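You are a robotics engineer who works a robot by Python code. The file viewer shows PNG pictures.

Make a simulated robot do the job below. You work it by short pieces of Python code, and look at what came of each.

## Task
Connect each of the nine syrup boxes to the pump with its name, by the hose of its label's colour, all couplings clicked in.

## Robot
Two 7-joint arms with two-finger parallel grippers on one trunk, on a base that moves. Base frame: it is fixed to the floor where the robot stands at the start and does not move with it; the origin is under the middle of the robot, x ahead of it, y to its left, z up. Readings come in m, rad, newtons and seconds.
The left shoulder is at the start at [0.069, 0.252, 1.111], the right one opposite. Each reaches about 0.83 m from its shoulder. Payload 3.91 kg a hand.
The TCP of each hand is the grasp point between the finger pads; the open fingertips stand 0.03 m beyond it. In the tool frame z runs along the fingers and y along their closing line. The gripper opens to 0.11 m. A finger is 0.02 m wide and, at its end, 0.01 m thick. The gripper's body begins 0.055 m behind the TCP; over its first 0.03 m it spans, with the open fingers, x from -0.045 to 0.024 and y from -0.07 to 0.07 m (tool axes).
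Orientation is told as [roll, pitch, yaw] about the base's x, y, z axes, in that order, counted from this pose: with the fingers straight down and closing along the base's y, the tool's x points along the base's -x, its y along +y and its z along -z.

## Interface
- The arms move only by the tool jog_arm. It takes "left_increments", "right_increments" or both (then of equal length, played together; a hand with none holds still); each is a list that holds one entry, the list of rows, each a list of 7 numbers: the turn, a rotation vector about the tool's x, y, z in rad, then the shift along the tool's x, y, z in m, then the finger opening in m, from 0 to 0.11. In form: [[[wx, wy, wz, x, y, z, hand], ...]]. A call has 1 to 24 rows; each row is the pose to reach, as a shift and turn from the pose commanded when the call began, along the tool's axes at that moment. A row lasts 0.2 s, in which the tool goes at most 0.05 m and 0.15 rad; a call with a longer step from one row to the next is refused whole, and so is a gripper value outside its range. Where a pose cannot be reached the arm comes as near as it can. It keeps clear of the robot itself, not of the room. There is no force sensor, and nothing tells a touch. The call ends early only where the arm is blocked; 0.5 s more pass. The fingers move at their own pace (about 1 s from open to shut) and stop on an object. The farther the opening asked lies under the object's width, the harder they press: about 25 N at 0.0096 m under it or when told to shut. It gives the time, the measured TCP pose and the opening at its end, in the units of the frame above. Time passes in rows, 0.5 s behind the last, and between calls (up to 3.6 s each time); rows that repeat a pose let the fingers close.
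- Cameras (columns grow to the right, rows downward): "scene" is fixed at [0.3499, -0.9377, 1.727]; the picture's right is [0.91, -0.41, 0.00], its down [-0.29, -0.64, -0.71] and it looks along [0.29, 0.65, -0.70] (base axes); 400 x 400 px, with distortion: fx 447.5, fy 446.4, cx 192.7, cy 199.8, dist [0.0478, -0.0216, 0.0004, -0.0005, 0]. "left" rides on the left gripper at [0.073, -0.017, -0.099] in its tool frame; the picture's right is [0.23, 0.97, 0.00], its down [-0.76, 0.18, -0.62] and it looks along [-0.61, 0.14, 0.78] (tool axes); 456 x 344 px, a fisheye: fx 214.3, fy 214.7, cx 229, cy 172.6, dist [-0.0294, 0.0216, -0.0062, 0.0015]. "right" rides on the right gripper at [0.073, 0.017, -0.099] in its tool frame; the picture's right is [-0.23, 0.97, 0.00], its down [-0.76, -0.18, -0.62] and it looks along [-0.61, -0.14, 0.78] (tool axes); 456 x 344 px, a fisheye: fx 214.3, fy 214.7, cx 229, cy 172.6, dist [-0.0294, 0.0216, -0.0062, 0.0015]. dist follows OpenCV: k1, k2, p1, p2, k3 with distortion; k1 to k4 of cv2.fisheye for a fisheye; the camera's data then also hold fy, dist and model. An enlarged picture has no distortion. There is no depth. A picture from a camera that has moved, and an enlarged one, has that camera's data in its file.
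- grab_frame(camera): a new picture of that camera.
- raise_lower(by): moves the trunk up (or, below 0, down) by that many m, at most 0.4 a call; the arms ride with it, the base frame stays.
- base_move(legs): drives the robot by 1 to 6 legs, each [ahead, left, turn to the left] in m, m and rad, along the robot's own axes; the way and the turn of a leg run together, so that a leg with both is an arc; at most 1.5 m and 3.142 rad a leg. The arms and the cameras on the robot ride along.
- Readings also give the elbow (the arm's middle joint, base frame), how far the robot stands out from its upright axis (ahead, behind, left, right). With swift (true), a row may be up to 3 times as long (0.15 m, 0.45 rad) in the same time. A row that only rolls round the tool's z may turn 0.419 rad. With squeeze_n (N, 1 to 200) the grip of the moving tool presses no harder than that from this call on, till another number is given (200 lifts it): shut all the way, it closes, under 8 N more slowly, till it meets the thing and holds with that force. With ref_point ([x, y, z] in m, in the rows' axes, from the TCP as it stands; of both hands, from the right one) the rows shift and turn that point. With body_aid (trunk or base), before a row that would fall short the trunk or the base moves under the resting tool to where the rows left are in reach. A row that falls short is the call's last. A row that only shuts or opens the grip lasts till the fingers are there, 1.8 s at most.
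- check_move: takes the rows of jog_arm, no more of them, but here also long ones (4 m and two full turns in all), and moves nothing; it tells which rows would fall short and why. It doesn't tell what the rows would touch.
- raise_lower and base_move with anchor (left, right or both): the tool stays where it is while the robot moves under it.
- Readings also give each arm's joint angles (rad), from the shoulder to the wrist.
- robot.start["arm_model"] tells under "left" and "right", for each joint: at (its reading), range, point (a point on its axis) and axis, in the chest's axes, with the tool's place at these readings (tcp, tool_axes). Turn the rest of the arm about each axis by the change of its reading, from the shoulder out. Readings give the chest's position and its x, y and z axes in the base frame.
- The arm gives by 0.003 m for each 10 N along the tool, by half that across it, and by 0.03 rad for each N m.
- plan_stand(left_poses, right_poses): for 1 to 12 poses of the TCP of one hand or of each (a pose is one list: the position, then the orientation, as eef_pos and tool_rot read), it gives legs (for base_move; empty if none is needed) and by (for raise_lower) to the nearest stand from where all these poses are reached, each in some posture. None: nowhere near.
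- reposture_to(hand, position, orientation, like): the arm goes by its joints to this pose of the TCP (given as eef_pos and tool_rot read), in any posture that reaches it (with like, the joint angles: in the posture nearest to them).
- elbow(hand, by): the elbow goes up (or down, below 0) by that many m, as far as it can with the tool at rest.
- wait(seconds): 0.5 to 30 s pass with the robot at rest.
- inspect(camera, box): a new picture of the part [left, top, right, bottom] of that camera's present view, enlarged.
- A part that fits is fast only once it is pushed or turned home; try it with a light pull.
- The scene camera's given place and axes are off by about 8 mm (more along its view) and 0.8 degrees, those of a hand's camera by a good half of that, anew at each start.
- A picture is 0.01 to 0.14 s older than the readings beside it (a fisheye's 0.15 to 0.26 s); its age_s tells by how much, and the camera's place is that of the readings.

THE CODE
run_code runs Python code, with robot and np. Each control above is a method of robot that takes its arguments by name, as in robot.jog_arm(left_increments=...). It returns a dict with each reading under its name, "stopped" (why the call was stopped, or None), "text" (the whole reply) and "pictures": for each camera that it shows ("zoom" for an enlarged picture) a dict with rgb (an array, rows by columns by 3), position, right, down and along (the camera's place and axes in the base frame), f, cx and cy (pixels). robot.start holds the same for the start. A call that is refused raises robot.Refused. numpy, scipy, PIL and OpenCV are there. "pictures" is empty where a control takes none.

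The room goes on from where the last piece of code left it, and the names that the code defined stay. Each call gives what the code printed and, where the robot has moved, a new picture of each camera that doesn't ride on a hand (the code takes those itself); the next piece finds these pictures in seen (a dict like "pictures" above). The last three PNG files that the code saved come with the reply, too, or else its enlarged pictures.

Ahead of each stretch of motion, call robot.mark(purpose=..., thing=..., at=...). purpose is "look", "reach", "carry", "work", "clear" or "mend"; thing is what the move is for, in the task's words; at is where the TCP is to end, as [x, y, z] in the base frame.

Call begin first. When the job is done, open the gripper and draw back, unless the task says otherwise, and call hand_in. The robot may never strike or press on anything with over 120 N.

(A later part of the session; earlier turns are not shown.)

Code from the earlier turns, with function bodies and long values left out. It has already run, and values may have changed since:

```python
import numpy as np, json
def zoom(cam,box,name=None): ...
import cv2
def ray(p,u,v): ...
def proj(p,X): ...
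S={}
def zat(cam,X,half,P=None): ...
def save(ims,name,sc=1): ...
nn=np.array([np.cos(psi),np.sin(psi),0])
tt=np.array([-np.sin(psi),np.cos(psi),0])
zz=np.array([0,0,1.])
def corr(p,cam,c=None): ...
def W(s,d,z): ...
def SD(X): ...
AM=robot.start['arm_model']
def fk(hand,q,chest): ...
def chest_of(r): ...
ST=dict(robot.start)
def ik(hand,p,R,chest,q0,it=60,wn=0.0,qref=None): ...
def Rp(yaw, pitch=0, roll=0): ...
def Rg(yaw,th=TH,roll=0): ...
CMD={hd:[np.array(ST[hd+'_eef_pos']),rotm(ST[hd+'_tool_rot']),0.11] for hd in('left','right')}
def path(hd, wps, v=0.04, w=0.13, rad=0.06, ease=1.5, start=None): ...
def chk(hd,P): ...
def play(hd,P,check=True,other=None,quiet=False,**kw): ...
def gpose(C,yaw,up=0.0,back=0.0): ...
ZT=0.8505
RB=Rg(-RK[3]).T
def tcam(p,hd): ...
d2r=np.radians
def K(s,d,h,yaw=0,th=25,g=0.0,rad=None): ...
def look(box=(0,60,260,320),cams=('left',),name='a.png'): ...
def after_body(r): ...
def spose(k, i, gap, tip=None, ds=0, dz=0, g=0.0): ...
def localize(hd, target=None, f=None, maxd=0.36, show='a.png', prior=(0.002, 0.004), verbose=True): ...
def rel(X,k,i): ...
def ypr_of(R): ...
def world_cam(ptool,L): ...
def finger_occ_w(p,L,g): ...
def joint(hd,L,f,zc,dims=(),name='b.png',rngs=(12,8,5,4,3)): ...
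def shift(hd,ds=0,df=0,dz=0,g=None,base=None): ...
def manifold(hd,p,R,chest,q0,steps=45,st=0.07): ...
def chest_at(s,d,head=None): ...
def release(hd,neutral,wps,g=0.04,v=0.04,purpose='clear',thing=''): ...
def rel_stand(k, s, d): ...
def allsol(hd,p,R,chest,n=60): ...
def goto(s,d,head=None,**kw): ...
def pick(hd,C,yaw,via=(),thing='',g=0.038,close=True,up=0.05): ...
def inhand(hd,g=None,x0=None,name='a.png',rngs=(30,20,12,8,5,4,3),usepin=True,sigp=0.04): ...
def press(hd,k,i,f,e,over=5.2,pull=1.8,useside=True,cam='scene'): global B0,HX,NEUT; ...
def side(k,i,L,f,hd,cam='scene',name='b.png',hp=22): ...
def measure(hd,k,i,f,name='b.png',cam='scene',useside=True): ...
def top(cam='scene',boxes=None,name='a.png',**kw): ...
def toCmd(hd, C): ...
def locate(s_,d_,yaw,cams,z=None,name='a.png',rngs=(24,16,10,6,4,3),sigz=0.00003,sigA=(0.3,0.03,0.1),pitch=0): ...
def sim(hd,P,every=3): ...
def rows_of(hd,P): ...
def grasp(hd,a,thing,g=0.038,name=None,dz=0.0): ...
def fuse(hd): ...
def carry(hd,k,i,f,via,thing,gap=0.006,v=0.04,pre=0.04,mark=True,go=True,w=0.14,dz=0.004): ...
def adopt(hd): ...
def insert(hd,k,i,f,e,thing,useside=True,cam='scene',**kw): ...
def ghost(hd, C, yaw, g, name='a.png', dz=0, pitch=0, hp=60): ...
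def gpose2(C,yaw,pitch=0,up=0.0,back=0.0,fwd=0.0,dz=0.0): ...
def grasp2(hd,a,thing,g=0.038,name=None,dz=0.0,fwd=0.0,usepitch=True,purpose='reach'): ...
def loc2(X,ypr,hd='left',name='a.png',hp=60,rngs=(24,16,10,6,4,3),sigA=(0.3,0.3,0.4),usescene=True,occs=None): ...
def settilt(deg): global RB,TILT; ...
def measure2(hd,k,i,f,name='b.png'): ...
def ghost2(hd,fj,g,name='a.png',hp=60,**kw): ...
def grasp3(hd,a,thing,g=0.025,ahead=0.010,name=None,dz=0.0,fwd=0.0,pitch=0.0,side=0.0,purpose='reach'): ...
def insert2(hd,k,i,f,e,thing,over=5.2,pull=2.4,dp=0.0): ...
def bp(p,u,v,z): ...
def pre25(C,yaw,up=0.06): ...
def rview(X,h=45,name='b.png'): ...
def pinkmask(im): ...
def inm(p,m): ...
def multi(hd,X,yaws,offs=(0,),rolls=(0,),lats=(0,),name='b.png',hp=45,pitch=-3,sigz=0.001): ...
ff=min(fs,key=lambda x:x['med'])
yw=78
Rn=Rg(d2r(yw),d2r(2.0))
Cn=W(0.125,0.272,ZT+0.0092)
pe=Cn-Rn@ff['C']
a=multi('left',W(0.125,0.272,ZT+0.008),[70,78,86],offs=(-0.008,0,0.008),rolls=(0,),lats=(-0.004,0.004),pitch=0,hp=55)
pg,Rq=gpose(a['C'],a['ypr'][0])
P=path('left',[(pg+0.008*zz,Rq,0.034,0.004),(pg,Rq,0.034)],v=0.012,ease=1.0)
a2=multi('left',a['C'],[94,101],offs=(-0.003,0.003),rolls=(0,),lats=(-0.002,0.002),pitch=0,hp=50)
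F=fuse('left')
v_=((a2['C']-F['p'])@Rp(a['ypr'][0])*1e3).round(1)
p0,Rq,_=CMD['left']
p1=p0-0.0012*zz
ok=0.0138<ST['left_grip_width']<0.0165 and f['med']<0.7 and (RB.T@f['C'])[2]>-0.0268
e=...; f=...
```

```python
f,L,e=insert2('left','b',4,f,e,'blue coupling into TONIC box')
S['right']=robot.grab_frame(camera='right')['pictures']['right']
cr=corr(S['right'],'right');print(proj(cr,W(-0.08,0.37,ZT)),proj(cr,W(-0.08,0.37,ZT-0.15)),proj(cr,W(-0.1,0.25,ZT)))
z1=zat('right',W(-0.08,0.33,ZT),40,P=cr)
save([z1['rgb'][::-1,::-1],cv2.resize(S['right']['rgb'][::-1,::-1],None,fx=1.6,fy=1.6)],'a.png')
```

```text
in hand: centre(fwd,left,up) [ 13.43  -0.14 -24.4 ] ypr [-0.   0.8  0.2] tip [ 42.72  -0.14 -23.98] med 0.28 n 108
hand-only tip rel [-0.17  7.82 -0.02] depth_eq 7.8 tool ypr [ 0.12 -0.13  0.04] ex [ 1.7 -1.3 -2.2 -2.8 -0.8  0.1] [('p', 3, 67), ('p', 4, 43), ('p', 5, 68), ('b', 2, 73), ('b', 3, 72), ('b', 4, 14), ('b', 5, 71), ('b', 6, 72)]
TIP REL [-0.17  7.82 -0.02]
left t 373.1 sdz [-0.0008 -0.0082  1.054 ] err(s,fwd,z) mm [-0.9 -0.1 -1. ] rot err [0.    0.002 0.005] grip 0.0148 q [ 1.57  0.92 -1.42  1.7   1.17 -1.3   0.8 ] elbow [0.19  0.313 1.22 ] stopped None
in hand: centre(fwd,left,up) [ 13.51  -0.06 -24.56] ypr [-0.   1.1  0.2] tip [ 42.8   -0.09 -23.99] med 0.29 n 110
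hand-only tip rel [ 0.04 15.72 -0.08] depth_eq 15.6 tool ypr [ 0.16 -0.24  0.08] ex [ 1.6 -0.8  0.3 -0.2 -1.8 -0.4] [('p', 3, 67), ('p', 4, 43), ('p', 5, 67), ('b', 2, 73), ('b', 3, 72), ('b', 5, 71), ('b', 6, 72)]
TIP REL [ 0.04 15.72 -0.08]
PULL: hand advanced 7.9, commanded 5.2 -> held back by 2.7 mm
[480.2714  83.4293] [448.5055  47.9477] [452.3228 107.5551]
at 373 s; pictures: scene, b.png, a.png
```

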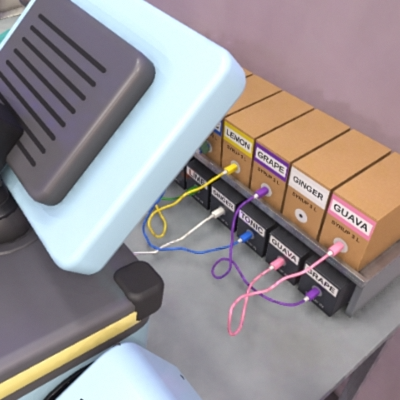

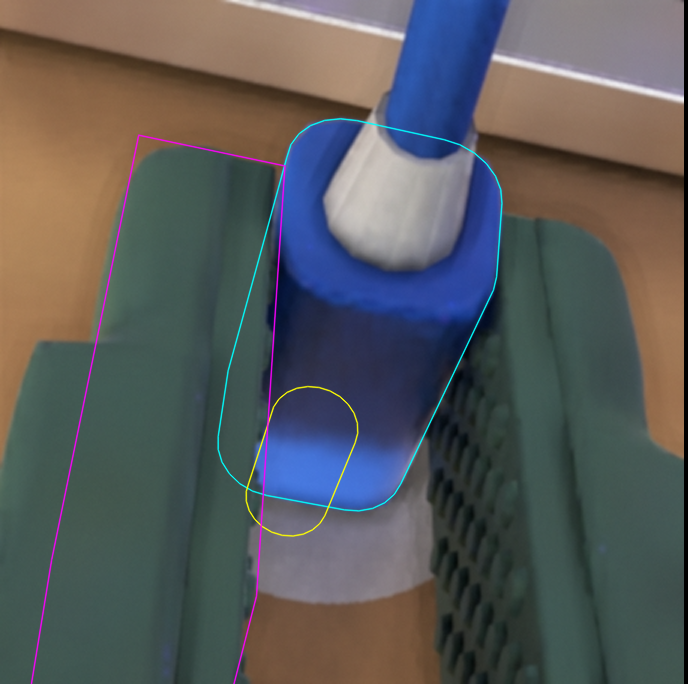

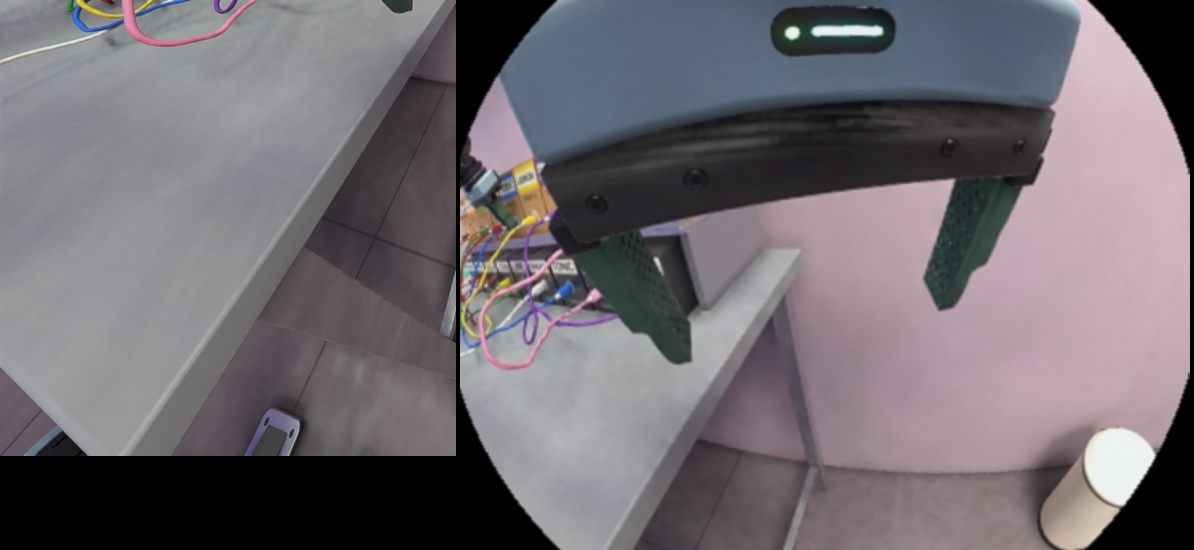

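```python
settilt(25)
Cw=W(-0.04,0.392,ZT-0.18);ch=chest_of(ST)
for yaw in (180,150,120,100):
    pg,Rq=gpose2(Cw,d2r(yaw),d2r(-90))
    print('yaw',yaw,'tcp',SD(pg).round(3),'wrist',SD(pg-0.2*Rq[:,2]).round(3))
    sols=[]
    rng=np.random.default_rng(0);rg=np.array(AM['left']['range'])
    for t in range(40):
        q,e_,PP=ik('left',pg,Rq,ch,rng.uniform(rg[:,0],rg[:,1]),it=120)
        if e_<1e-3: sols.append((q,SD(PP[3])))
    sols=[s_ for s_ in sols if s_[1][0]>-0.03]
    for q,el in sorted(sols,key=lambda t:(np.sign(t[0][5]),t[0][2]))[::3]: print('   ',q.round(2),el.round(2))
    print(robot.check_move(left_increments=[rows_of('left',[(pg,Rq,0.04)])])['text'])
```

```text
yaw 180 tcp [-0.04   0.416  0.683] wrist [-0.04   0.598  0.768]
    [-0.43  0.65 -0.81  1.59 -1.72 -0.91 -0.84] [0.12 0.68 1.01]
    [ 2.94  2.38  1.96  1.59 -1.51 -1.14 -0.85] [0.15 0.62 1.01]
    [ 0.43  0.72 -2.13  1.59  2.08  1.63  2.44] [0.14 0.48 0.99]
    [-0.69  0.19 -0.14  1.59  0.48  0.45  2.81] [-0.    0.76  1.01]
    [-0.7   0.12 -0.07  1.59  0.27  0.42  2.97] [-0.02  0.77  1.01]
    [2.66 2.54 2.42 1.59 1.35 0.85 2.32] [0.11 0.69 1.01]
every row is in reach
yaw 150 tcp [-0.028  0.413  0.683] wrist [0.063 0.57  0.768]
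    [ 0.68  0.79 -2.47  1.53 -1.36 -1.4  -0.63] [0.16 0.43 1.02]
    [-0.56  0.66 -0.43  1.53 -2.83 -0.52 -0.05] [0.13 0.7  1.03]
    [ 0.59  0.85 -2.3   1.53  1.69  1.31  2.5 ] [0.18 0.46 1.03]
    [-0.52  0.72 -0.53  1.53  0.49  0.55  2.97] [0.15 0.68 1.03]
    [-0.64  0.28  0.05  1.53 -0.77  0.62 -2.41] [0.03 0.75 1.01]
    [2.67 2.37 2.5  1.53 0.66 0.59 2.86] [0.16 0.67 1.04]
every row is in reach
yaw 120 tcp [-0.019  0.404  0.683] wrist [0.138 0.495 0.768]
    [ 0.83  0.87 -2.52  1.41 -1.89 -1.1  -0.44] [0.18 0.41 1.06]
    [ 0.    1.02 -1.19  1.41 -2.81 -0.71  0.04] [0.21 0.56 1.05]
    [-0.37  0.07  0.51  1.41  1.51 -1.42  1.01] [-0.02  0.68  0.95]
    [ 0.29  1.04 -1.62  1.41  0.66  0.79  2.97] [0.21 0.51 1.06]
    [-0.22  0.94 -0.82  1.41 -0.03  0.69 -2.86] [0.2  0.6  1.05]
    [-0.39  0.12  0.45  1.41 -1.57  1.37 -2.13] [-0.01  0.69  0.96]
every row is in reach
yaw 100 tcp [-0.016  0.396  0.683] wrist [0.162 0.428 0.768]
    [ 0.94  0.85 -2.54  1.31 -2.29 -1.01 -0.22] [0.18 0.39 1.07]
    [-0.19  0.83 -0.54  1.31  2.36 -0.98  0.73] [0.17 0.59 1.02]
    [ 0.88  0.9  -2.41  1.31  0.74  0.96  2.97] [0.19 0.41 1.07]
    [ 0.06  0.98 -1.05  1.31 -0.33  0.85 -2.67] [0.2  0.54 1.05]
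    [-0.2   0.82 -0.52  1.31 -0.8   0.99 -2.4 ] [0.17 0.6  1.02]
    [-0.23  0.18  0.45  1.31 -1.77  1.65 -2.2 ] [0.01 0.63 0.94]
    [0.93 0.07 2.53 1.31 2.04 1.85 2.81] [-0.02  0.32  1.  ]
every row is in reach
at 373 s; pictures: scene
```

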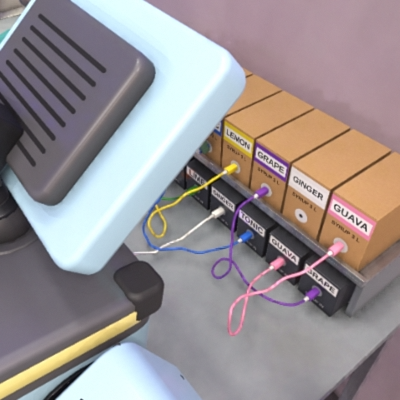

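```python
YW=-205
pg,Rq=gpose2(Cw,d2r(YW),d2r(-90));upv=Rp(d2r(YW),d2r(-90))[:,2];pu=pg+0.10*upv
print(SD(pu))
def KK(s,d,h,yaw,th,g=0.04,rad=0.06): return K(s,d,h,yaw,th,g,rad)
win=[KK(0.02,0.10,0.26,-15,25,rad=0.05),KK(0.10,0.27,0.24,-85,15,rad=0.08),KK(0.12,0.44,0.10,-160,-10,rad=0.08),KK(0.06,0.52,-0.06,-195,-45,rad=0.06),(pu,Rq,0.04)]
P=path('left',win,v=0.045,w=0.145);print(len(P));sim('left',P,2);print(chk('left',P))
wout=[KK(0.02,0.46,-0.10,-200,-55,0,0.04),KK(0.08,0.44,0.07,-170,-15,0,0.06),KK(0.04,0.28,0.2,-110,15,0,0.08),KK(-0.14,0.19,0.27,-55,25,0,0.08),KK(-0.30,0.12,0.24,-8,25,0,0.05),spose('b',7,0.006)]
P2=path('left',wout,v=0.04,w=0.14,start=(pg,Rq,0));print(len(P2))
sim('left',P+[(pg,Rq,0)]+P2,3)
```

```text
[0.0125 0.5047 0.683 ]
31
0 [ 1.58  0.97 -1.41  1.75  1.19 -1.3   0.78] 0.0 wrist [0.   0.08 1.23]
2 [ 1.61  1.2  -1.37  2.03  1.33 -1.31  0.61] 0.0 wrist [0.04 0.16 1.27]
4 [ 1.62  1.37 -1.34  2.14  1.49 -1.29  0.26] 0.0 wrist [0.07 0.2  1.28]
6 [ 1.6   1.49 -1.34  2.18  1.63 -1.3  -0.11] 0.0 wrist [0.1  0.22 1.28]
8 [ 1.59  1.59 -1.35  2.2   1.74 -1.34 -0.47] 0.0 wrist [0.12 0.25 1.28]
10 [ 1.58  1.68 -1.36  2.24  1.79 -1.39 -0.8 ] 0.0 wrist [0.14 0.27 1.27]
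12 [ 1.56  1.77 -1.4   2.31  1.76 -1.4  -1.1 ] 0.0 wrist [0.14 0.29 1.26]
14 [ 1.52  1.87 -1.46  2.41  1.65 -1.37 -1.37] 0.0 wrist [0.13 0.33 1.23]
16 [ 1.49  1.96 -1.58  2.48  1.5  -1.29 -1.64] 0.009 wrist [0.13 0.36 1.21]
17 [ 1.53  2.   -1.69  2.48  1.42 -1.25 -1.81] 0.021 wrist [0.14 0.37 1.19]
18 [ 1.58  2.05 -1.82  2.48  1.33 -1.21 -1.98] 0.031 wrist [0.14 0.39 1.17]
19 [ 1.63  2.12 -1.96  2.48  1.22 -1.14 -2.15] 0.04 wrist [0.15 0.41 1.15]
20 [ 1.64  2.2  -2.09  2.48  1.08 -1.01 -2.32] 0.045 wrist [0.15 0.44 1.12]
21 [ 1.56  2.25 -2.22  2.48  0.87 -0.79 -2.4 ] 0.044 wrist [0.14 0.48 1.09]
22 [ 1.45  2.24 -2.37  2.48  0.48 -0.56 -2.24] 0.034 wrist [0.13 0.52 1.07]
23 [ 1.32  2.12 -2.51  2.48 -0.25 -0.5  -1.68] 0.014 wrist [0.11 0.55 1.05]
24 [ 1.07  1.84 -2.54  2.43 -0.89 -0.73 -1.1 ] 0.0 wrist [0.09 0.58 1.02]
26 [ 0.74  1.38 -2.53  2.16 -1.27 -1.21 -0.81] 0.0 wrist [0.09 0.63 0.94]
28 [ 0.55  1.02 -2.48  1.77 -1.37 -1.49 -0.7 ] 0.0 wrist [0.09 0.66 0.84]
30 [ 0.43  0.81 -2.42  1.42 -1.41 -1.59 -0.58] 0.0 wrist [0.09 0.66 0.76]
left hand would fall short: row 13, 14, 15, 16, 17, 18, 19, 20, 21, 22, 23, 24 (row 13: joint 4 at its end (1 is at the shoulder); short by 0.005 m and 0.035 rad; another posture of the arm reaches the last pose; with body_aid the robot looks for a place from which the rows are in reach)
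34
0 [ 1.58  0.97 -1.41  1.75  1.19 -1.3   0.78] 0.0 wrist [0.   0.08 1.23]
3 [ 1.62  1.3  -1.35  2.1   1.41 -1.3   0.44] 0.0 wrist [0.05 0.18 1.28]
6 [ 1.6   1.49 -1.34  2.18  1.63 -1.3  -0.11] 0.0 wrist [0.1  0.22 1.28]
9 [ 1.59  1.64 -1.35  2.22  1.77 -1.37 -0.64] 0.0 wrist [0.13 0.26 1.27]
12 [ 1.56  1.77 -1.4   2.31  1.76 -1.4  -1.1 ] 0.0 wrist [0.14 0.29 1.26]
15 [ 1.49  1.92 -1.51  2.47  1.57 -1.32 -1.49] 0.0 wrist [0.13 0.35 1.22]
16 [ 1.49  1.96 -1.58  2.48  1.5  -1.29 -1.64] 0.009 wrist [0.13 0.36 1.21]
17 [ 1.53  2.   -1.69  2.48  1.42 -1.25 -1.81] 0.021 wrist [0.14 0.37 1.19]
18 [ 1.58  2.05 -1.82  2.48  1.33 -1.21 -1.98] 0.031 wrist [0.14 0.39 1.17]
19 [ 1.63  2.12 -1.96  2.48  1.22 -1.14 -2.15] 0.04 wrist [0.15 0.41 1.15]
20 [ 1.64  2.2  -2.09  2.48  1.08 -1.01 -2.32] 0.045 wrist [0.15 0.44 1.12]
21 [ 1.56  2.25 -2.22  2.48  0.87 -0.79 -2.4 ] 0.044 wrist [0.14 0.48 1.09]
22 [ 1.45  2.24 -2.37  2.48  0.48 -0.56 -2.24] 0.034 wrist [0.13 0.52 1.07]
23 [ 1.32  2.12 -2.51  2.48 -0.25 -0.5  -1.68] 0.014 wrist [0.11 0.55 1.05]
24 [ 1.07  1.84 -2.54  2.43 -0.89 -0.73 -1.1 ] 0.0 wrist [0.09 0.58 1.02]
27 [ 0.64  1.19 -2.53  1.98 -1.33 -1.38 -0.76] 0.0 wrist [0.09 0.65 0.9 ]
30 [ 0.43  0.81 -2.42  1.42 -1.41 -1.59 -0.58] 0.0 wrist [0.09 0.66 0.76]
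33 [ 0.66  0.95 -2.43  1.75 -1.31 -1.4  -0.73] 0.0 wrist [0.06 0.59 0.82]
36 [ 0.91  1.37 -2.52  2.25 -1.1  -1.12 -0.9 ] 0.0 wrist [0.07 0.58 0.95]
38 [ 1.07  1.72 -2.44  2.48 -0.65 -0.82 -1.23] 0.005 wrist [0.07 0.54 1.02]
39 [ 0.92  1.8  -2.17  2.48 -0.38 -0.68 -1.33] 0.032 wrist [0.09 0.52 1.04]
40 [ 0.68  1.85 -1.77  2.48  0.02 -0.59 -1.46] 0.051 wrist [0.11 0.48 1.06]
41 [ 0.55  1.89 -1.46  2.48  0.54 -0.59 -1.69] 0.059 wrist [0.12 0.44 1.08]
42 [ 0.71  1.89 -1.39  2.48  0.97 -0.76 -1.87] 0.058 wrist [0.12 0.4  1.11]
43 [ 0.98  1.84 -1.45  2.48  1.19 -0.98 -1.86] 0.05 wrist [0.11 0.37 1.13]
44 [ 1.2   1.79 -1.51  2.48  1.32 -1.14 -1.76] 0.038 wrist [0.1  0.35 1.16]
45 [ 1.35  1.74 -1.53  2.48  1.43 -1.25 -1.62] 0.024 wrist [0.09 0.33 1.18]
46 [ 1.43  1.71 -1.51  2.48  1.51 -1.32 -1.48] 0.009 wrist [0.08 0.32 1.2 ]
48 [ 1.49  1.61 -1.44  2.41  1.68 -1.38 -1.21] 0.0 wrist [0.07 0.28 1.22]
51 [ 1.56  1.43 -1.38  2.36  1.76 -1.34 -0.69] 0.0 wrist [0.04 0.25 1.25]
54 [ 1.62  1.2  -1.35  2.37  1.62 -1.29 -0.02] 0.0 wrist [-0.03  0.24  1.28]
57 [ 1.67  0.89 -1.39  2.32  1.37 -1.35  0.66] 0.0 wrist [-0.12  0.23  1.28]
60 [ 1.69  0.53 -1.46  2.14  1.18 -1.52  1.22] 0.0 wrist [-0.22  0.21  1.27]
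63 [ 1.66  0.26 -1.51  1.71  1.08 -1.54  1.38] 0.0 wrist [-0.3   0.14  1.24]
at 373 s; pictures: scene
```

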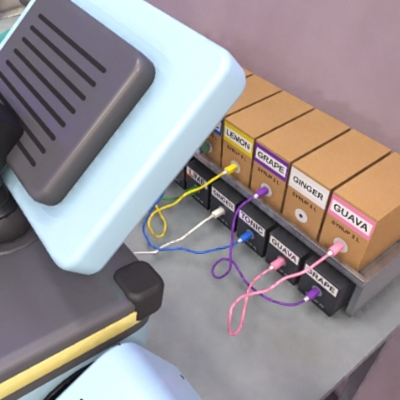

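```python
YW=-215
pg,Rq=gpose2(Cw,d2r(YW),d2r(-90));upv=Rp(d2r(YW),d2r(-90))[:,2];pu=pg+0.10*upv
win=[KK(0.02,0.10,0.26,-15,25,rad=0.05),KK(0.16,0.26,0.22,-85,18,rad=0.09),KK(0.235,0.42,0.07,-160,-5,rad=0.08),KK(0.17,0.51,-0.09,-205,-42,rad=0.07),(pu,Rq,0.04)]
P=path('left',win,v=0.045,w=0.145);print(len(P));sim('left',P,3);print(chk('left',P))
wout=[KK(0.03,0.44,-0.10,-225,-62,0,0.04),KK(0.11,0.42,0.015,-225,-42,0,0.05),KK(0.13,0.31,0.08,-185,-10,0,0.06),KK(0.06,0.23,0.18,-115,15,0,0.08),KK(-0.13,0.18,0.27,-55,25,0,0.08),KK(-0.30,0.12,0.24,-8,25,0,0.05),spose('b',7,0.006)]
P2=path('left',wout,v=0.04,w=0.14,start=(pg,Rq,0));print(len(P2))
def simq(P,q,every=3):
    for n,(p,R,g) in enumerate(P):
        q,e_,PP=ik('left',p,R,chest_of(ST),q)
        box=p+np.array([[x,y,z] for x in(-0.045,0.024) for y in(-0.07,0.07) for z in(-0.055,-0.09)]+[[0.073,-0.017,-0.099],[0,0,0.035]])@R.T
        sd=np.array([SD(b) for b in box]);cl=np.min(np.maximum(sd[:,1]-0.37,np.maximum(sd[:,2]-ZT,ZT-0.05-sd[:,2])))
        if n%every==0 or e_>1e-3: print(n,q.round(2),round(e_,3),'tcp',(SD(p)-[0,0,ZT]).round(2),'clear %.3f'%cl,'hose %.2f'%np.linalg.norm(p-W(-0.106,0.04,ZT+0.05)))
    return q
q=np.array(ST['left_joint angles'])
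for p,R,g in P+[(pg,Rq,0)]: q,_,_=ik('left',p,R,chest_of(ST),q)
print('grasp q',q.round(2));simq(P2,q,2)
print(chk('left',P[::4]+[P[-1],(pg,Rq,0)]+P2[2::3]))
```

```text
32
0 [ 1.58  0.97 -1.41  1.75  1.19 -1.3   0.78] 0.0 wrist [0.   0.08 1.23]
3 [ 1.61  1.32 -1.35  2.1   1.42 -1.29  0.41] 0.0 wrist [0.06 0.19 1.28]
6 [ 1.58  1.54 -1.35  2.11  1.67 -1.25 -0.25] 0.0 wrist [0.13 0.22 1.27]
9 [ 1.55  1.7  -1.39  2.08  1.83 -1.32 -0.89] 0.0 wrist [0.19 0.25 1.26]
12 [ 1.51  1.82 -1.46  2.09  1.81 -1.36 -1.43] 0.0 wrist [0.22 0.29 1.23]
15 [ 1.45  1.94 -1.58  2.16  1.66 -1.26 -1.9 ] 0.0 wrist [0.22 0.33 1.19]
18 [ 1.39  2.06 -1.75  2.23  1.43 -1.05 -2.31] 0.0 wrist [0.22 0.39 1.14]
21 [ 1.35  2.14 -2.04  2.24  1.13 -0.63 -2.65] 0.0 wrist [0.22 0.47 1.08]
24 [ 1.48  2.14 -2.49  2.08  0.81 -0.1  -2.88] 0.0 wrist [0.22 0.55 1.  ]
25 [ 1.4   2.05 -2.54  2.    0.83  0.13 -2.97] 0.019 wrist [0.23 0.57 0.98]
26 [ 1.28  1.93 -2.54  1.93  0.8   0.34 -2.97] 0.048 wrist [0.24 0.58 0.97]
27 [ 1.19  1.8  -2.54  1.84  0.79  0.52 -2.97] 0.08 wrist [0.26 0.57 0.95]
30 [-0.75  0.71 -0.27  1.42  0.06  0.75 -2.97] 0.0 wrist [0.14 0.64 0.78]
left hand would fall short: row 20 (row 20: joint 3 at its end (1 is at the shoulder); short by 0.044 m and 0.297 rad; another posture of the arm reaches the last pose; with body_aid the robot looks for a place from which the rows are in reach)
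39
grasp q [-0.57  0.64 -0.36  1.51  0.    0.53 -2.94]
0 [-0.6   0.68 -0.35  1.55  0.01  0.53 -2.93] 0.0 tcp [-0.02  0.42 -0.16] clear 0.061 hose 0.44
2 [-0.81  0.94 -0.23  1.75  0.05  0.52 -2.88] 0.0 tcp [ 0.03  0.44 -0.1 ] clear 0.043 hose 0.44
4 [-1.12  0.82  0.31  1.99 -0.85  0.48 -1.96] 0.0 tcp [ 0.07  0.43 -0.04] clear 0.029 hose 0.44
6 [-1.12  0.67  0.64  2.2  -1.58  0.74 -1.1 ] 0.0 tcp [0.11 0.41 0.02] clear 0.019 hose 0.43
8 [-1.09  0.79  0.71  2.33 -1.93  0.85 -0.44] 0.0 tcp [0.12 0.37 0.04] clear 0.012 hose 0.40
10 [-0.96  0.93  0.7   2.38 -2.09  1.1   0.06] 0.0 tcp [0.12 0.34 0.06] clear 0.030 hose 0.38
12 [-0.81  1.11  0.64  2.37 -2.06  1.3   0.47] 0.0 tcp [0.12 0.31 0.08] clear 0.050 hose 0.36
14 [-0.68  1.29  0.56  2.32 -1.92  1.39  0.82] 0.0 tcp [0.11 0.29 0.11] clear 0.071 hose 0.34
16 [-0.58  1.46  0.49  2.27 -1.74  1.38  1.13] 0.0 tcp [0.1  0.27 0.13] clear 0.092 hose 0.32
18 [-0.55  1.62  0.48  2.22 -1.55  1.31  1.4 ] 0.0 tcp [0.08 0.26 0.15] clear 0.114 hose 0.30
20 [-0.56  1.73  0.5   2.18 -1.39  1.24  1.65] 0.0 tcp [0.06 0.24 0.17] clear 0.136 hose 0.28
22 [-0.57  1.82  0.54  2.17 -1.27  1.16  1.93] 0.0 tcp [0.03 0.22 0.19] clear 0.159 hose 0.27
24 [-0.57  1.92  0.59  2.21 -1.22  1.03  2.29] 0.0 tcp [-0.01  0.21  0.22] clear 0.182 hose 0.25
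26 [-0.56  2.05  0.63  2.27 -1.25  0.88  2.71] 0.0 tcp [-0.06  0.2   0.24] clear 0.206 hose 0.25
28 [-0.33  2.52  0.33  2.31 -0.99  0.4   2.96] 0.0 tcp [-0.11  0.18  0.26] clear 0.223 hose 0.25
29 [-0.35  2.54  0.37  2.26 -0.88  0.4   2.97] 0.027 tcp [-0.14  0.18  0.26] clear 0.228 hose 0.25
30 [-0.37  2.54  0.39  2.22 -0.77  0.38  2.97] 0.059 tcp [-0.17  0.17  0.26] clear 0.229 hose 0.25
31 [-0.41  2.54  0.4   2.19 -0.68  0.35  2.97] 0.093 tcp [-0.19  0.16  0.26] clear 0.227 hose 0.25
32 [-0.45  2.54  0.41  2.17 -0.59  0.28  2.97] 0.128 tcp [-0.22  0.15  0.25] clear 0.222 hose 0.26
33 [-0.5   2.54  0.41  2.16 -0.5   0.2   2.97] 0.162 tcp [-0.25  0.14  0.25] clear 0.217 hose 0.26
34 [-0.56  2.54  0.42  2.16 -0.39  0.09  2.97] 0.194 tcp [-0.28  0.12  0.24] clear 0.211 hose 0.27
35 [-0.67  2.54  0.46  2.12 -0.31 -0.01  2.97] 0.221 tcp [-0.3   0.1   0.23] clear 0.200 hose 0.27
36 [-0.77  2.54  0.52  2.03 -0.3  -0.02  2.97] 0.233 tcp [-0.31  0.06  0.22] clear 0.188 hose 0.27
37 [-0.87  2.54  0.57  1.92 -0.31 -0.01  2.97] 0.243 tcp [-0.32  0.02  0.21] clear 0.176 hose 0.26
38 [-0.9   2.54  0.59  1.89 -0.31 -0.01  2.97] 0.247 tcp [-0.32  0.01  0.2 ] clear 0.172 hose 0.26
left hand would fall short: row 8, 16 (row 8: joint 3 at its end (1 is at the shoulder); short by 0.114 m and 0.733 rad; another posture of the arm reaches the last pose; with body_aid the robot looks for a place from which the rows are in reach)
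at 373 s; pictures: scene
```

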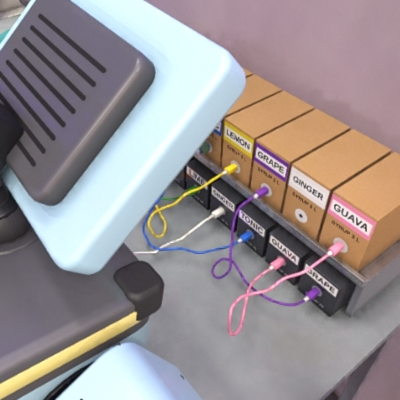

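```python
ch=chest_of(ST)
def clr(p,R):
    box=p+np.array([[x,y,z] for x in(-0.045,0.024) for y in(-0.07,0.07) for z in(-0.055,-0.09,-0.2)]+[[0.09,-0.017,-0.099],[0,0.03,0.035],[0,-0.03,0.035]])@R.T
    sd=np.array([SD(b) for b in box]);return np.min(np.maximum(sd[:,1]-0.37,np.maximum(sd[:,2]-ZT,ZT-0.06-sd[:,2])))
def jpath(qs,n=8):
    out=[]
    for a_,b_ in zip(qs,qs[1:]):
        for t in np.linspace(0,1,n+1)[1:]: out.append(a_+(b_-a_)*t)
    return out
q0=np.array(ST['left_joint angles'])
for YW in(-195,-215):
    pg,Rq=gpose2(Cw,d2r(YW),d2r(-90));upv=Rp(d2r(YW),d2r(-90))[:,2];pu=pg+0.10*upv
    qB,e_,_=ik('left',pu,Rq,ch,np.array([0.5,0.9,-2.2,1.5,-1.5,-1.3,-0.6]),it=200)
    kA=K(0.06,0.15,0.26,-30,20);qA,_,_=ik('left',kA[0],kA[1],ch,q0,it=200)
    print(YW,qA.round(2),qB.round(2),e_)
    for q in jpath([qA,qB],10):
        p,R,PP,_=fk('left',q,ch);print('  ',(SD(p)-[0,0,ZT]).round(2),'z',np.array([R[:,2]@tt,-R[:,2]@nn,R[2,2]]).round(2),'clear %.3f'%clr(p,R),'elbow',SD(PP[3]).round(2),'hose %.2f'%np.linalg.norm(p-W(-0.106,0.04,ZT+0.05)))
```

```text
-195 [ 1.63  1.43 -1.34  2.12  1.57 -1.35  0.18] [ 0.24  0.81 -2.15  1.46 -1.4  -1.57 -0.64] 2.739112096556698e-06
   [0.1  0.14 0.18] z [ 0.07 -0.25 -0.97] clear 0.141 elbow [0.26 0.44 1.23] hose 0.26
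   [0.14 0.14 0.11] z [ 0.3  -0.21 -0.93] clear 0.064 elbow [0.25 0.43 1.21] hose 0.27
   [0.17 0.16 0.04] z [ 0.5  -0.21 -0.84] clear 0.001 elbow [0.25 0.42 1.18] hose 0.30
   [ 0.19  0.18 -0.01] z [ 0.65 -0.27 -0.71] clear -0.027 elbow [0.24 0.42 1.16] hose 0.33
   [ 0.2   0.21 -0.06] z [ 0.72 -0.38 -0.58] clear -0.029 elbow [0.23 0.42 1.13] hose 0.36
   [ 0.19  0.24 -0.1 ] z [ 0.69 -0.54 -0.48] clear -0.029 elbow [0.22 0.43 1.1 ] hose 0.38
   [ 0.16  0.28 -0.13] z [ 0.57 -0.7  -0.43] clear -0.009 elbow [0.2  0.45 1.07] hose 0.40
   [ 0.11  0.34 -0.16] z [ 0.35 -0.84 -0.42] clear 0.028 elbow [0.19 0.47 1.04] hose 0.43
   [ 0.05  0.42 -0.17] z [ 0.07 -0.9  -0.43] clear 0.084 elbow [0.18 0.5  1.02] hose 0.47
   [-0.01  0.51 -0.17] z [-0.23 -0.88 -0.42] clear 0.122 elbow [0.16 0.53 1.  ] hose 0.53
-215 [ 1.63  1.43 -1.34  2.12  1.57 -1.35  0.18] [ 0.41  0.92 -2.29  1.37 -1.67 -1.4  -0.53] 1.1646416662118785e-06
   [0.11 0.13 0.18] z [ 0.09 -0.28 -0.96] clear 0.144 elbow [0.26 0.44 1.24] hose 0.27
   [0.16 0.13 0.12] z [ 0.34 -0.27 -0.9 ] clear 0.071 elbow [0.26 0.43 1.22] hose 0.29
   [0.2  0.14 0.06] z [ 0.55 -0.29 -0.79] clear 0.015 elbow [0.25 0.43 1.19] hose 0.32
   [0.23 0.16 0.01] z [ 0.68 -0.36 -0.63] clear -0.027 elbow [0.24 0.42 1.17] hose 0.35
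   [ 0.23  0.18 -0.03] z [ 0.72 -0.5  -0.49] clear -0.029 elbow [0.24 0.42 1.14] hose 0.38
   [ 0.22  0.2  -0.07] z [ 0.64 -0.67 -0.38] clear -0.026 elbow [0.23 0.43 1.12] hose 0.38
   [ 0.19  0.24 -0.1 ] z [ 0.44 -0.83 -0.34] clear -0.020 elbow [0.22 0.44 1.1 ] hose 0.39
   [ 0.14  0.3  -0.14] z [ 0.16 -0.92 -0.35] clear -0.005 elbow [0.21 0.46 1.07] hose 0.41
   [ 0.09  0.39 -0.16] z [-0.18 -0.9  -0.4 ] clear 0.055 elbow [0.2  0.48 1.05] hose 0.45
   [ 0.03  0.49 -0.17] z [-0.52 -0.74 -0.42] clear 0.116 elbow [0.19 0.5  1.04] hose 0.52
at 373 s; pictures: none, as the robot has not moved
```

```python
zs=corr(zoom('scene',[125,190,215,280]),'scene');S['right']=robot.grab_frame(camera='right')['pictures']['right']
zr=world_cam(tcam(zoom('right',[396,84,456,154]),'right'),fuse('right'))
save([zs['rgb'],zr['rgb'][::-1,::-1]],'a.png',sc=1.6)
print(zs['rgb'].shape,zr['rgb'].shape,SD(zs['position']),SD(zr['position']))
def hsv(im): return cv2.cvtColor(im,cv2.COLOR_RGB2HSV).astype(int)
g_=np.mgrid[-0.22:0.08:0.003,0.0:0.37:0.003,0.0:0.2:0.003].reshape(3,-1).T
X=W(0,0,ZT)+g_[:,:1]*tt-g_[:,1:2]*nn+g_[:,2:]*zz
for nm,fn in(('blue',lambda h:(h[...,0]>100)&(h[...,0]<120)&(h[...,1]>130)),('white',lambda h:(h[...,2]>np.median(h[...,2])*1.3)&(h[...,1]<40))):
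    sel=g_[inm(zs,fn(hsv(zs['rgb'])))&inm(zr,fn(hsv(zr['rgb'])))];print(nm,len(sel))
    for s0 in np.arange(-0.22,0.08,0.03):
        for d0 in np.arange(0.1,0.37,0.03):
            q=sel[(sel[:,0]>=s0)&(sel[:,0]<s0+0.03)&(sel[:,1]>=d0)&(sel[:,1]<d0+0.03)]
            if len(q)>8: print('  ',q.mean(0).round(3),q.std(0).round(3),len(q))
```

```text
no rings
(400, 400, 3) (456, 456, 3) [-0.7026  0.5694  1.7327] [-0.7767  0.3126  1.0977]
blue 595
   [-0.184  0.119  0.044] [0.005 0.008 0.002] 39
   [-0.17   0.138  0.043] [0.005 0.005 0.002] 32
   [-0.177  0.198  0.108] [0.008 0.002 0.006] 12
   [-0.149  0.151  0.042] [0.007 0.005 0.003] 56
   [-0.136  0.164  0.043] [0.003 0.003 0.001] 9
   [-0.142  0.211  0.082] [0.007 0.003 0.006] 21
   [-0.123  0.174  0.038] [0.008 0.008 0.003] 22
   [-0.112  0.206  0.051] [0.008 0.008 0.013] 56
   [-0.087  0.206  0.037] [0.009 0.004 0.006] 84
   [-0.056  0.203  0.035] [0.008 0.003 0.008] 115
   [-0.02   0.179  0.046] [0.005 0.01  0.028] 49
   [-0.032  0.196  0.037] [0.005 0.003 0.014] 72
   [-0.001  0.181  0.003] [0.007 0.004 0.002] 21
white 392
   [-0.106  0.115  0.035] [0.002 0.008 0.002] 32
   [-0.097  0.213  0.03 ] [0.003 0.005 0.002] 20
   [-0.088  0.236  0.036] [0.005 0.008 0.003] 45
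   [-0.081  0.255  0.041] [0.003 0.002 0.002] 12
   [-0.049  0.201  0.126] [0.006 0.005 0.006] 22
   [-0.028  0.198  0.122] [0.008 0.004 0.006] 43
   [0.003 0.186 0.108] [0.008 0.002 0.004] 14
   [0.004 0.198 0.103] [0.01  0.008 0.042] 34
   [0.009 0.228 0.007] [0.005 0.004 0.004] 18
   [0.036 0.185 0.108] [0.008 0.004 0.007] 33
   [0.026 0.203 0.063] [0.006 0.012 0.058] 24
   [0.057 0.181 0.1  ] [0.006 0.004 0.005] 22
at 373 s; pictures: a.png
```

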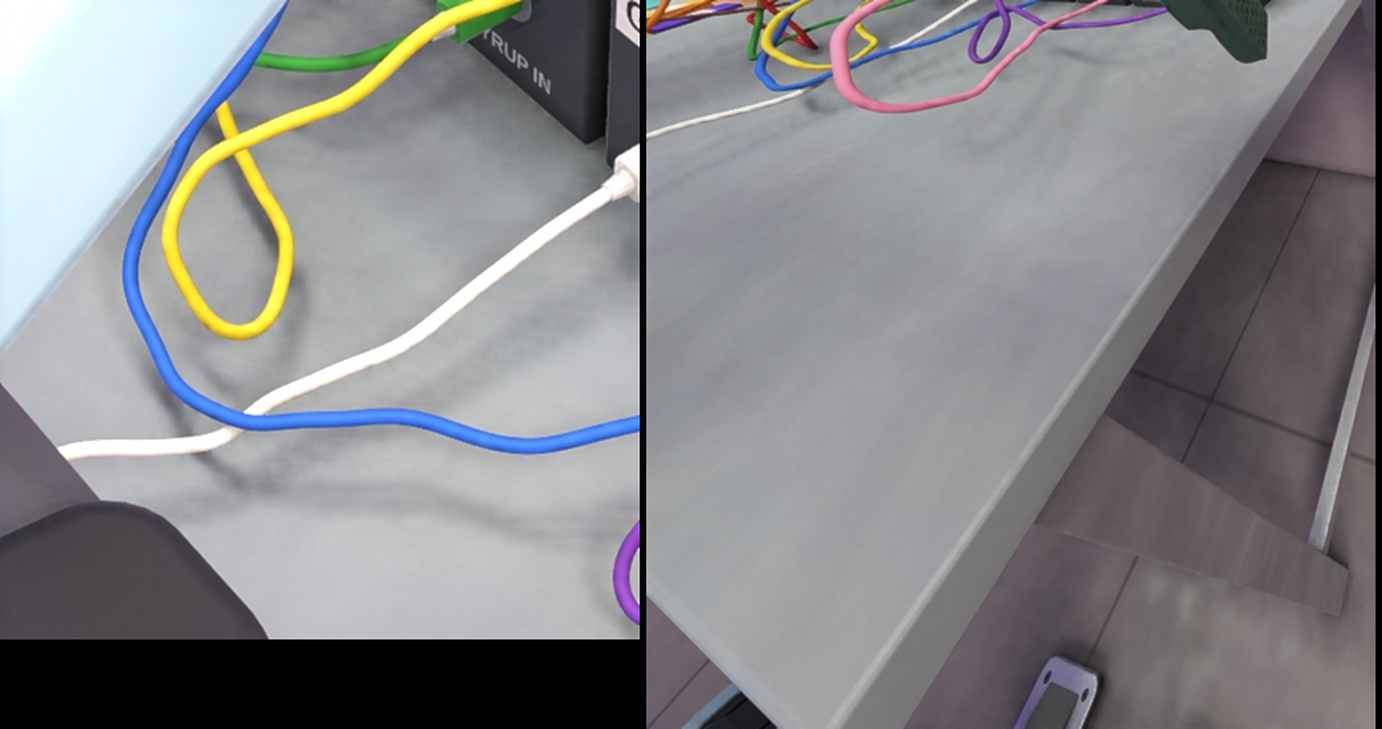

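```python
adopt('left');NEUT=shift('left',df=2.0)
hov=K(-0.066,0.305,0.095,-195,27,0.045)
wps=[KK(0.0,0.09,0.265,-20,25,0.038,0.05),KK(-0.01,0.19,0.26,-100,25,0.042,0.07),KK(-0.055,0.275,0.19,-175,29,0.045,0.05),hov]
p,R,_=NEUT;up=(p+0.035*zz-0.012*(R@RB[:,0]),R,0.038,0.025)
P=path('left',[up]+wps,start=(p,R,0.038),w=0.145)
later=[K(-0.066,0.305,0.05,-195,25),K(-0.08,0.275,0.17,-185,27),K(-0.15,0.21,0.27,-130,20),K(-0.26,0.255,0.19,-85,20),K(-0.14,0.26,0.035,-85,25)]
P2=path('left',later,start=P[-1]);print(len(P),chk('left',P[::3]+P2[::2]));sim('left',P+P2,4)
```

```text
ring-localized, shift [-0.5  0.4 -0.9]
26 every row is in reach
0 [ 1.59  0.94 -1.41  1.71  1.18 -1.31  0.8 ] 0.0 wrist [-0.    0.07  1.24]
4 [ 1.62  1.21 -1.34  2.04  1.45 -1.29  0.34] 0.0 wrist [0.04 0.16 1.28]
8 [ 1.6   1.31 -1.31  2.07  1.74 -1.29 -0.32] 0.0 wrist [0.07 0.18 1.29]
12 [ 1.57  1.3  -1.3   2.05  1.93 -1.41 -0.91] 0.0 wrist [0.07 0.18 1.28]
16 [ 1.53  1.23 -1.32  2.06  1.99 -1.58 -1.37] 0.0 wrist [0.04 0.17 1.25]
20 [ 1.48  1.11 -1.38  2.12  1.94 -1.71 -1.75] 0.0 wrist [-0.02  0.17  1.22]
24 [ 1.33  0.97 -1.53  2.2   1.62 -1.72 -2.1 ] 0.0 wrist [-0.08  0.22  1.13]
28 [ 1.38  0.94 -1.48  2.18  1.7  -1.73 -2.01] 0.0 wrist [-0.09  0.2   1.15]
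32 [ 1.52  0.91 -1.35  2.12  1.9  -1.69 -1.53] 0.0 wrist [-0.09  0.17  1.24]
36 [ 1.6   0.86 -1.32  2.13  1.88 -1.55 -0.98] 0.0 wrist [-0.11  0.18  1.28]
40 [ 1.58  0.75 -1.42  2.27  1.6  -1.34 -0.26] 0.0 wrist [-0.16  0.23  1.25]
44 [ 1.34  0.89 -1.6   2.35  1.17 -1.12 -0.01] 0.0 wrist [-0.12  0.26  1.13]
at 373 s; pictures: scene, 1887_zoom.png, 1888_zoom.png, 1889_zoom.png
```

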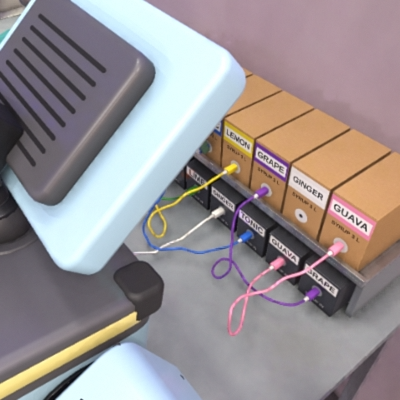

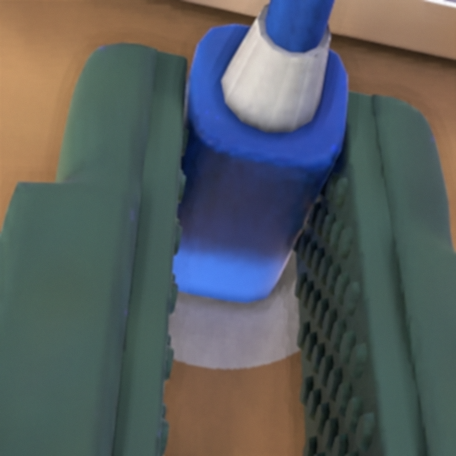

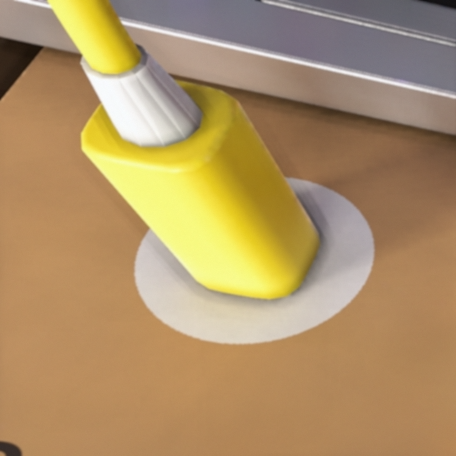

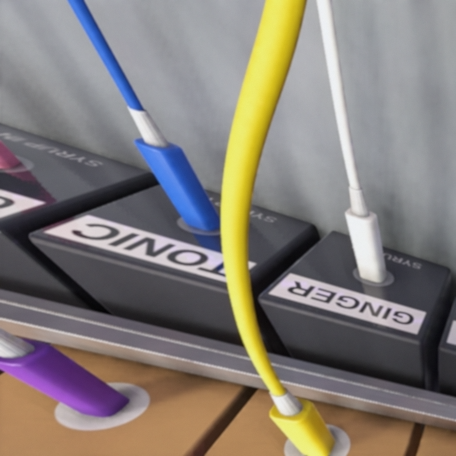

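```python
P=[(p,R,0.028),(p,R,0.038)]+P
robot.mark(purpose='mend',thing='white hose, whose free end hangs over the edge',at=list(map(float,hov[0])))
r=play('left',P)
look((110,140,340,370),cams=('left',),name='a.png')
```

```text
left t 380.0 sdz [-0.0671  0.3068  0.9468] err(s,fwd,z) mm [-1.1 -1.8  1.3] rot err [ 0.008 -0.    -0.005] grip 0.0447 q [ 1.31  0.95 -1.55  2.21  1.58 -1.71 -2.12] elbow [0.194 0.334 1.162] stopped None
at 380 s; pictures: scene, a.png
```

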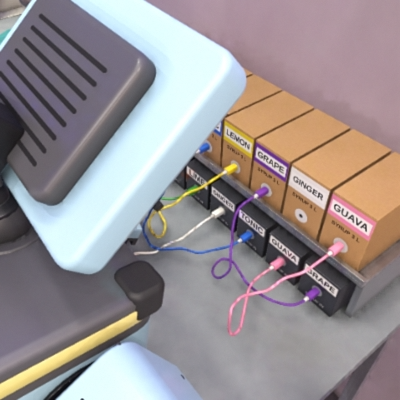

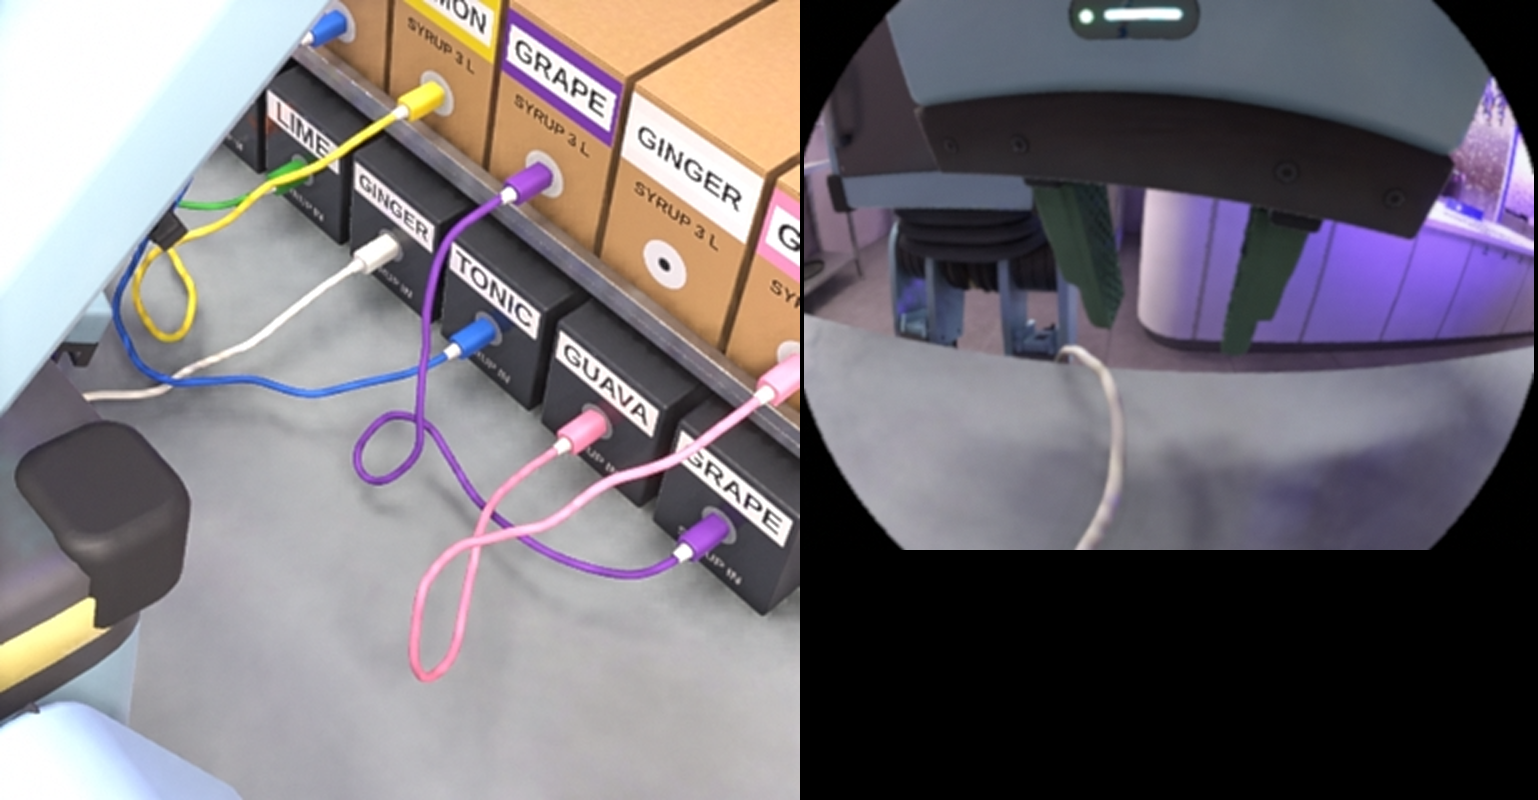

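```python
F=fuse('left');wc=world_cam(tcam(S['left'],'left'),F)
pts=[(1082,548),(1105,515),(1115,470),(1117,430),(1112,390),(1100,368),(1080,352),(1062,360)]
for (x,y) in pts:
    u=455-((x-804)+.5)/1.6+.5;v=343-(y+.5)/1.6+.5
    o,dv=ray(wc,u,v)
    print((x,y),[SD(o+dv*(ZT+h_-o[2])/dv[2])[:2].round(3) for h_ in(0.003,0.02,0.035)])
Xm=W(-0.085,0.30,ZT+0.03)
z=world_cam(tcam(zat('left',Xm,62,P=corr(S['left'],'left')),'left'),F)
im=z['rgb'].astype(float).mean(2);imv=z['rgb'].copy()
for v in range(20,440,30):
    row_=cv2.GaussianBlur(im,(0,0),1.2)[v];gx=np.gradient(row_);i1=np.argmax(gx);i2=i1+np.argmin(gx[i1:i1+50])
    o,d1=ray(z,i1,v);_,d2_=ray(z,i2,v);ang=np.arccos(d1@d2_);D=0.0055/ang
    print(v,i1,i2,'D %.3f'%D,(SD(o+D*(d1+d2_)/2)-[0,0,ZT]).round(3));cv2.circle(imv,(int(i1),v),2,(255,0,0));cv2.circle(imv,(int(i2),v),2,(0,0,255))
save([imv[::-1,::-1]],'a.png',sc=1.6)
```

```text
no rings
(1082, 548) [array([-0.095,  0.243]), array([-0.093,  0.238]), array([-0.091,  0.233])]
(1105, 515) [array([-0.086,  0.261]), array([-0.085,  0.253]), array([-0.084,  0.247])]
(1115, 470) [array([-0.083,  0.286]), array([-0.082,  0.275]), array([-0.082,  0.266])]
(1117, 430) [array([-0.083,  0.312]), array([-0.082,  0.298]), array([-0.082,  0.286])]
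(1112, 390) [array([-0.087,  0.342]), array([-0.086,  0.325]), array([-0.086,  0.31 ])]
(1100, 368) [array([-0.096,  0.361]), array([-0.094,  0.342]), array([-0.093,  0.325])]
(1080, 352) [array([-0.112,  0.376]), array([-0.108,  0.355]), array([-0.104,  0.336])]
(1062, 360) [array([-0.122,  0.366]), array([-0.117,  0.346]), array([-0.112,  0.328])]
20 225 252 D 0.158 [-0.089  0.258  0.003]
50 203 239 D 0.115 [-0.084  0.245  0.044]
80 194 228 D 0.118 [-0.083  0.249  0.043]
110 186 219 D 0.118 [-0.082  0.253  0.044]
140 181 212 D 0.123 [-0.081  0.259  0.043]
170 177 207 D 0.123 [-0.081  0.263  0.044]
200 185 204 D 0.191 [-0.084  0.306 -0.008]
230 182 201 D 0.186 [-0.084  0.309 -0.   ]
260 182 200 D 0.193 [-0.084  0.319 -0.   ]
290 183 201 D 0.189 [-0.085  0.323  0.008]
320 184 206 D 0.152 [-0.085  0.304  0.04 ]
350 196 219 D 0.144 [-0.089  0.303  0.051]
380 222 252 D 0.112 [-0.092  0.281  0.077]
410 398 426 D 0.145 [-0.134  0.302  0.066]
at 380 s; pictures: a.png
```

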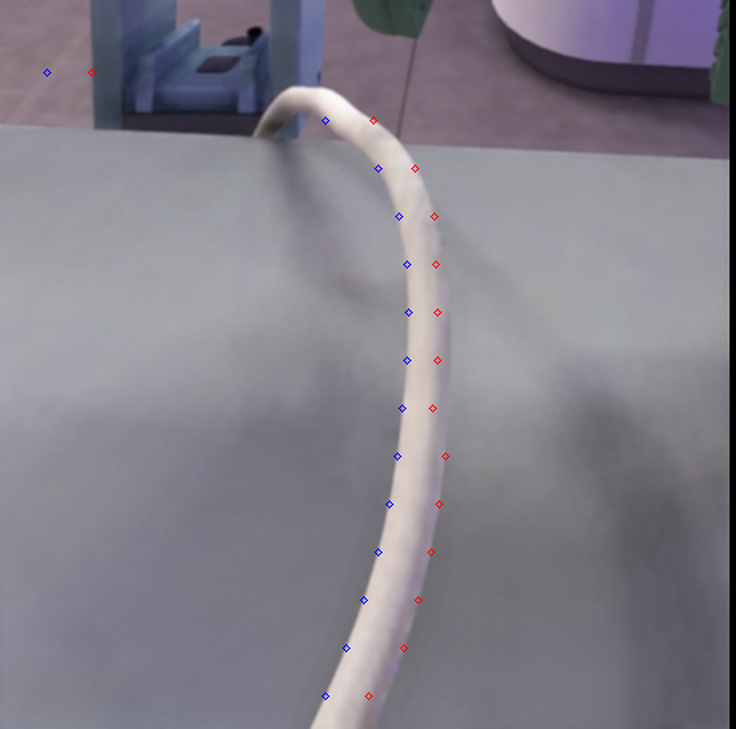

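```python
adopt('left')
kg=K(-0.0855,0.307,0.046,-175,25,0.04)
P=path('left',[K(-0.084,0.306,0.082,-181,26,0.04,0.012),kg],v=0.02,ease=1.3)+[kg,kg[:2]+(0.0,)]
robot.mark(purpose='reach',thing='white hose',at=list(map(float,kg[0])))
r=play('left',P)
S['left']=robot.grab_frame(camera='left')['pictures']['left']
z=zat('left',kg[0]+0.015*kg[1][:,2],55,P=corr(S['left'],'left'))
save([z['rgb'][::-1,::-1],cv2.resize(S['left']['rgb'][::-1,::-1],None,fx=1.33,fy=1.33)],'a.png',sc=1.4)
```

```text
left t 382.0 sdz [-0.0857  0.3049  0.8976] err(s,fwd,z) mm [-0.2  2.1  1.1] rot err [-0.003 -0.001  0.002] grip 0.0048 q [ 1.21  0.96 -1.58  2.14  1.5  -1.5  -1.88] elbow [0.2   0.349 1.143] stopped None
at 384 s; pictures: scene, a.png
```

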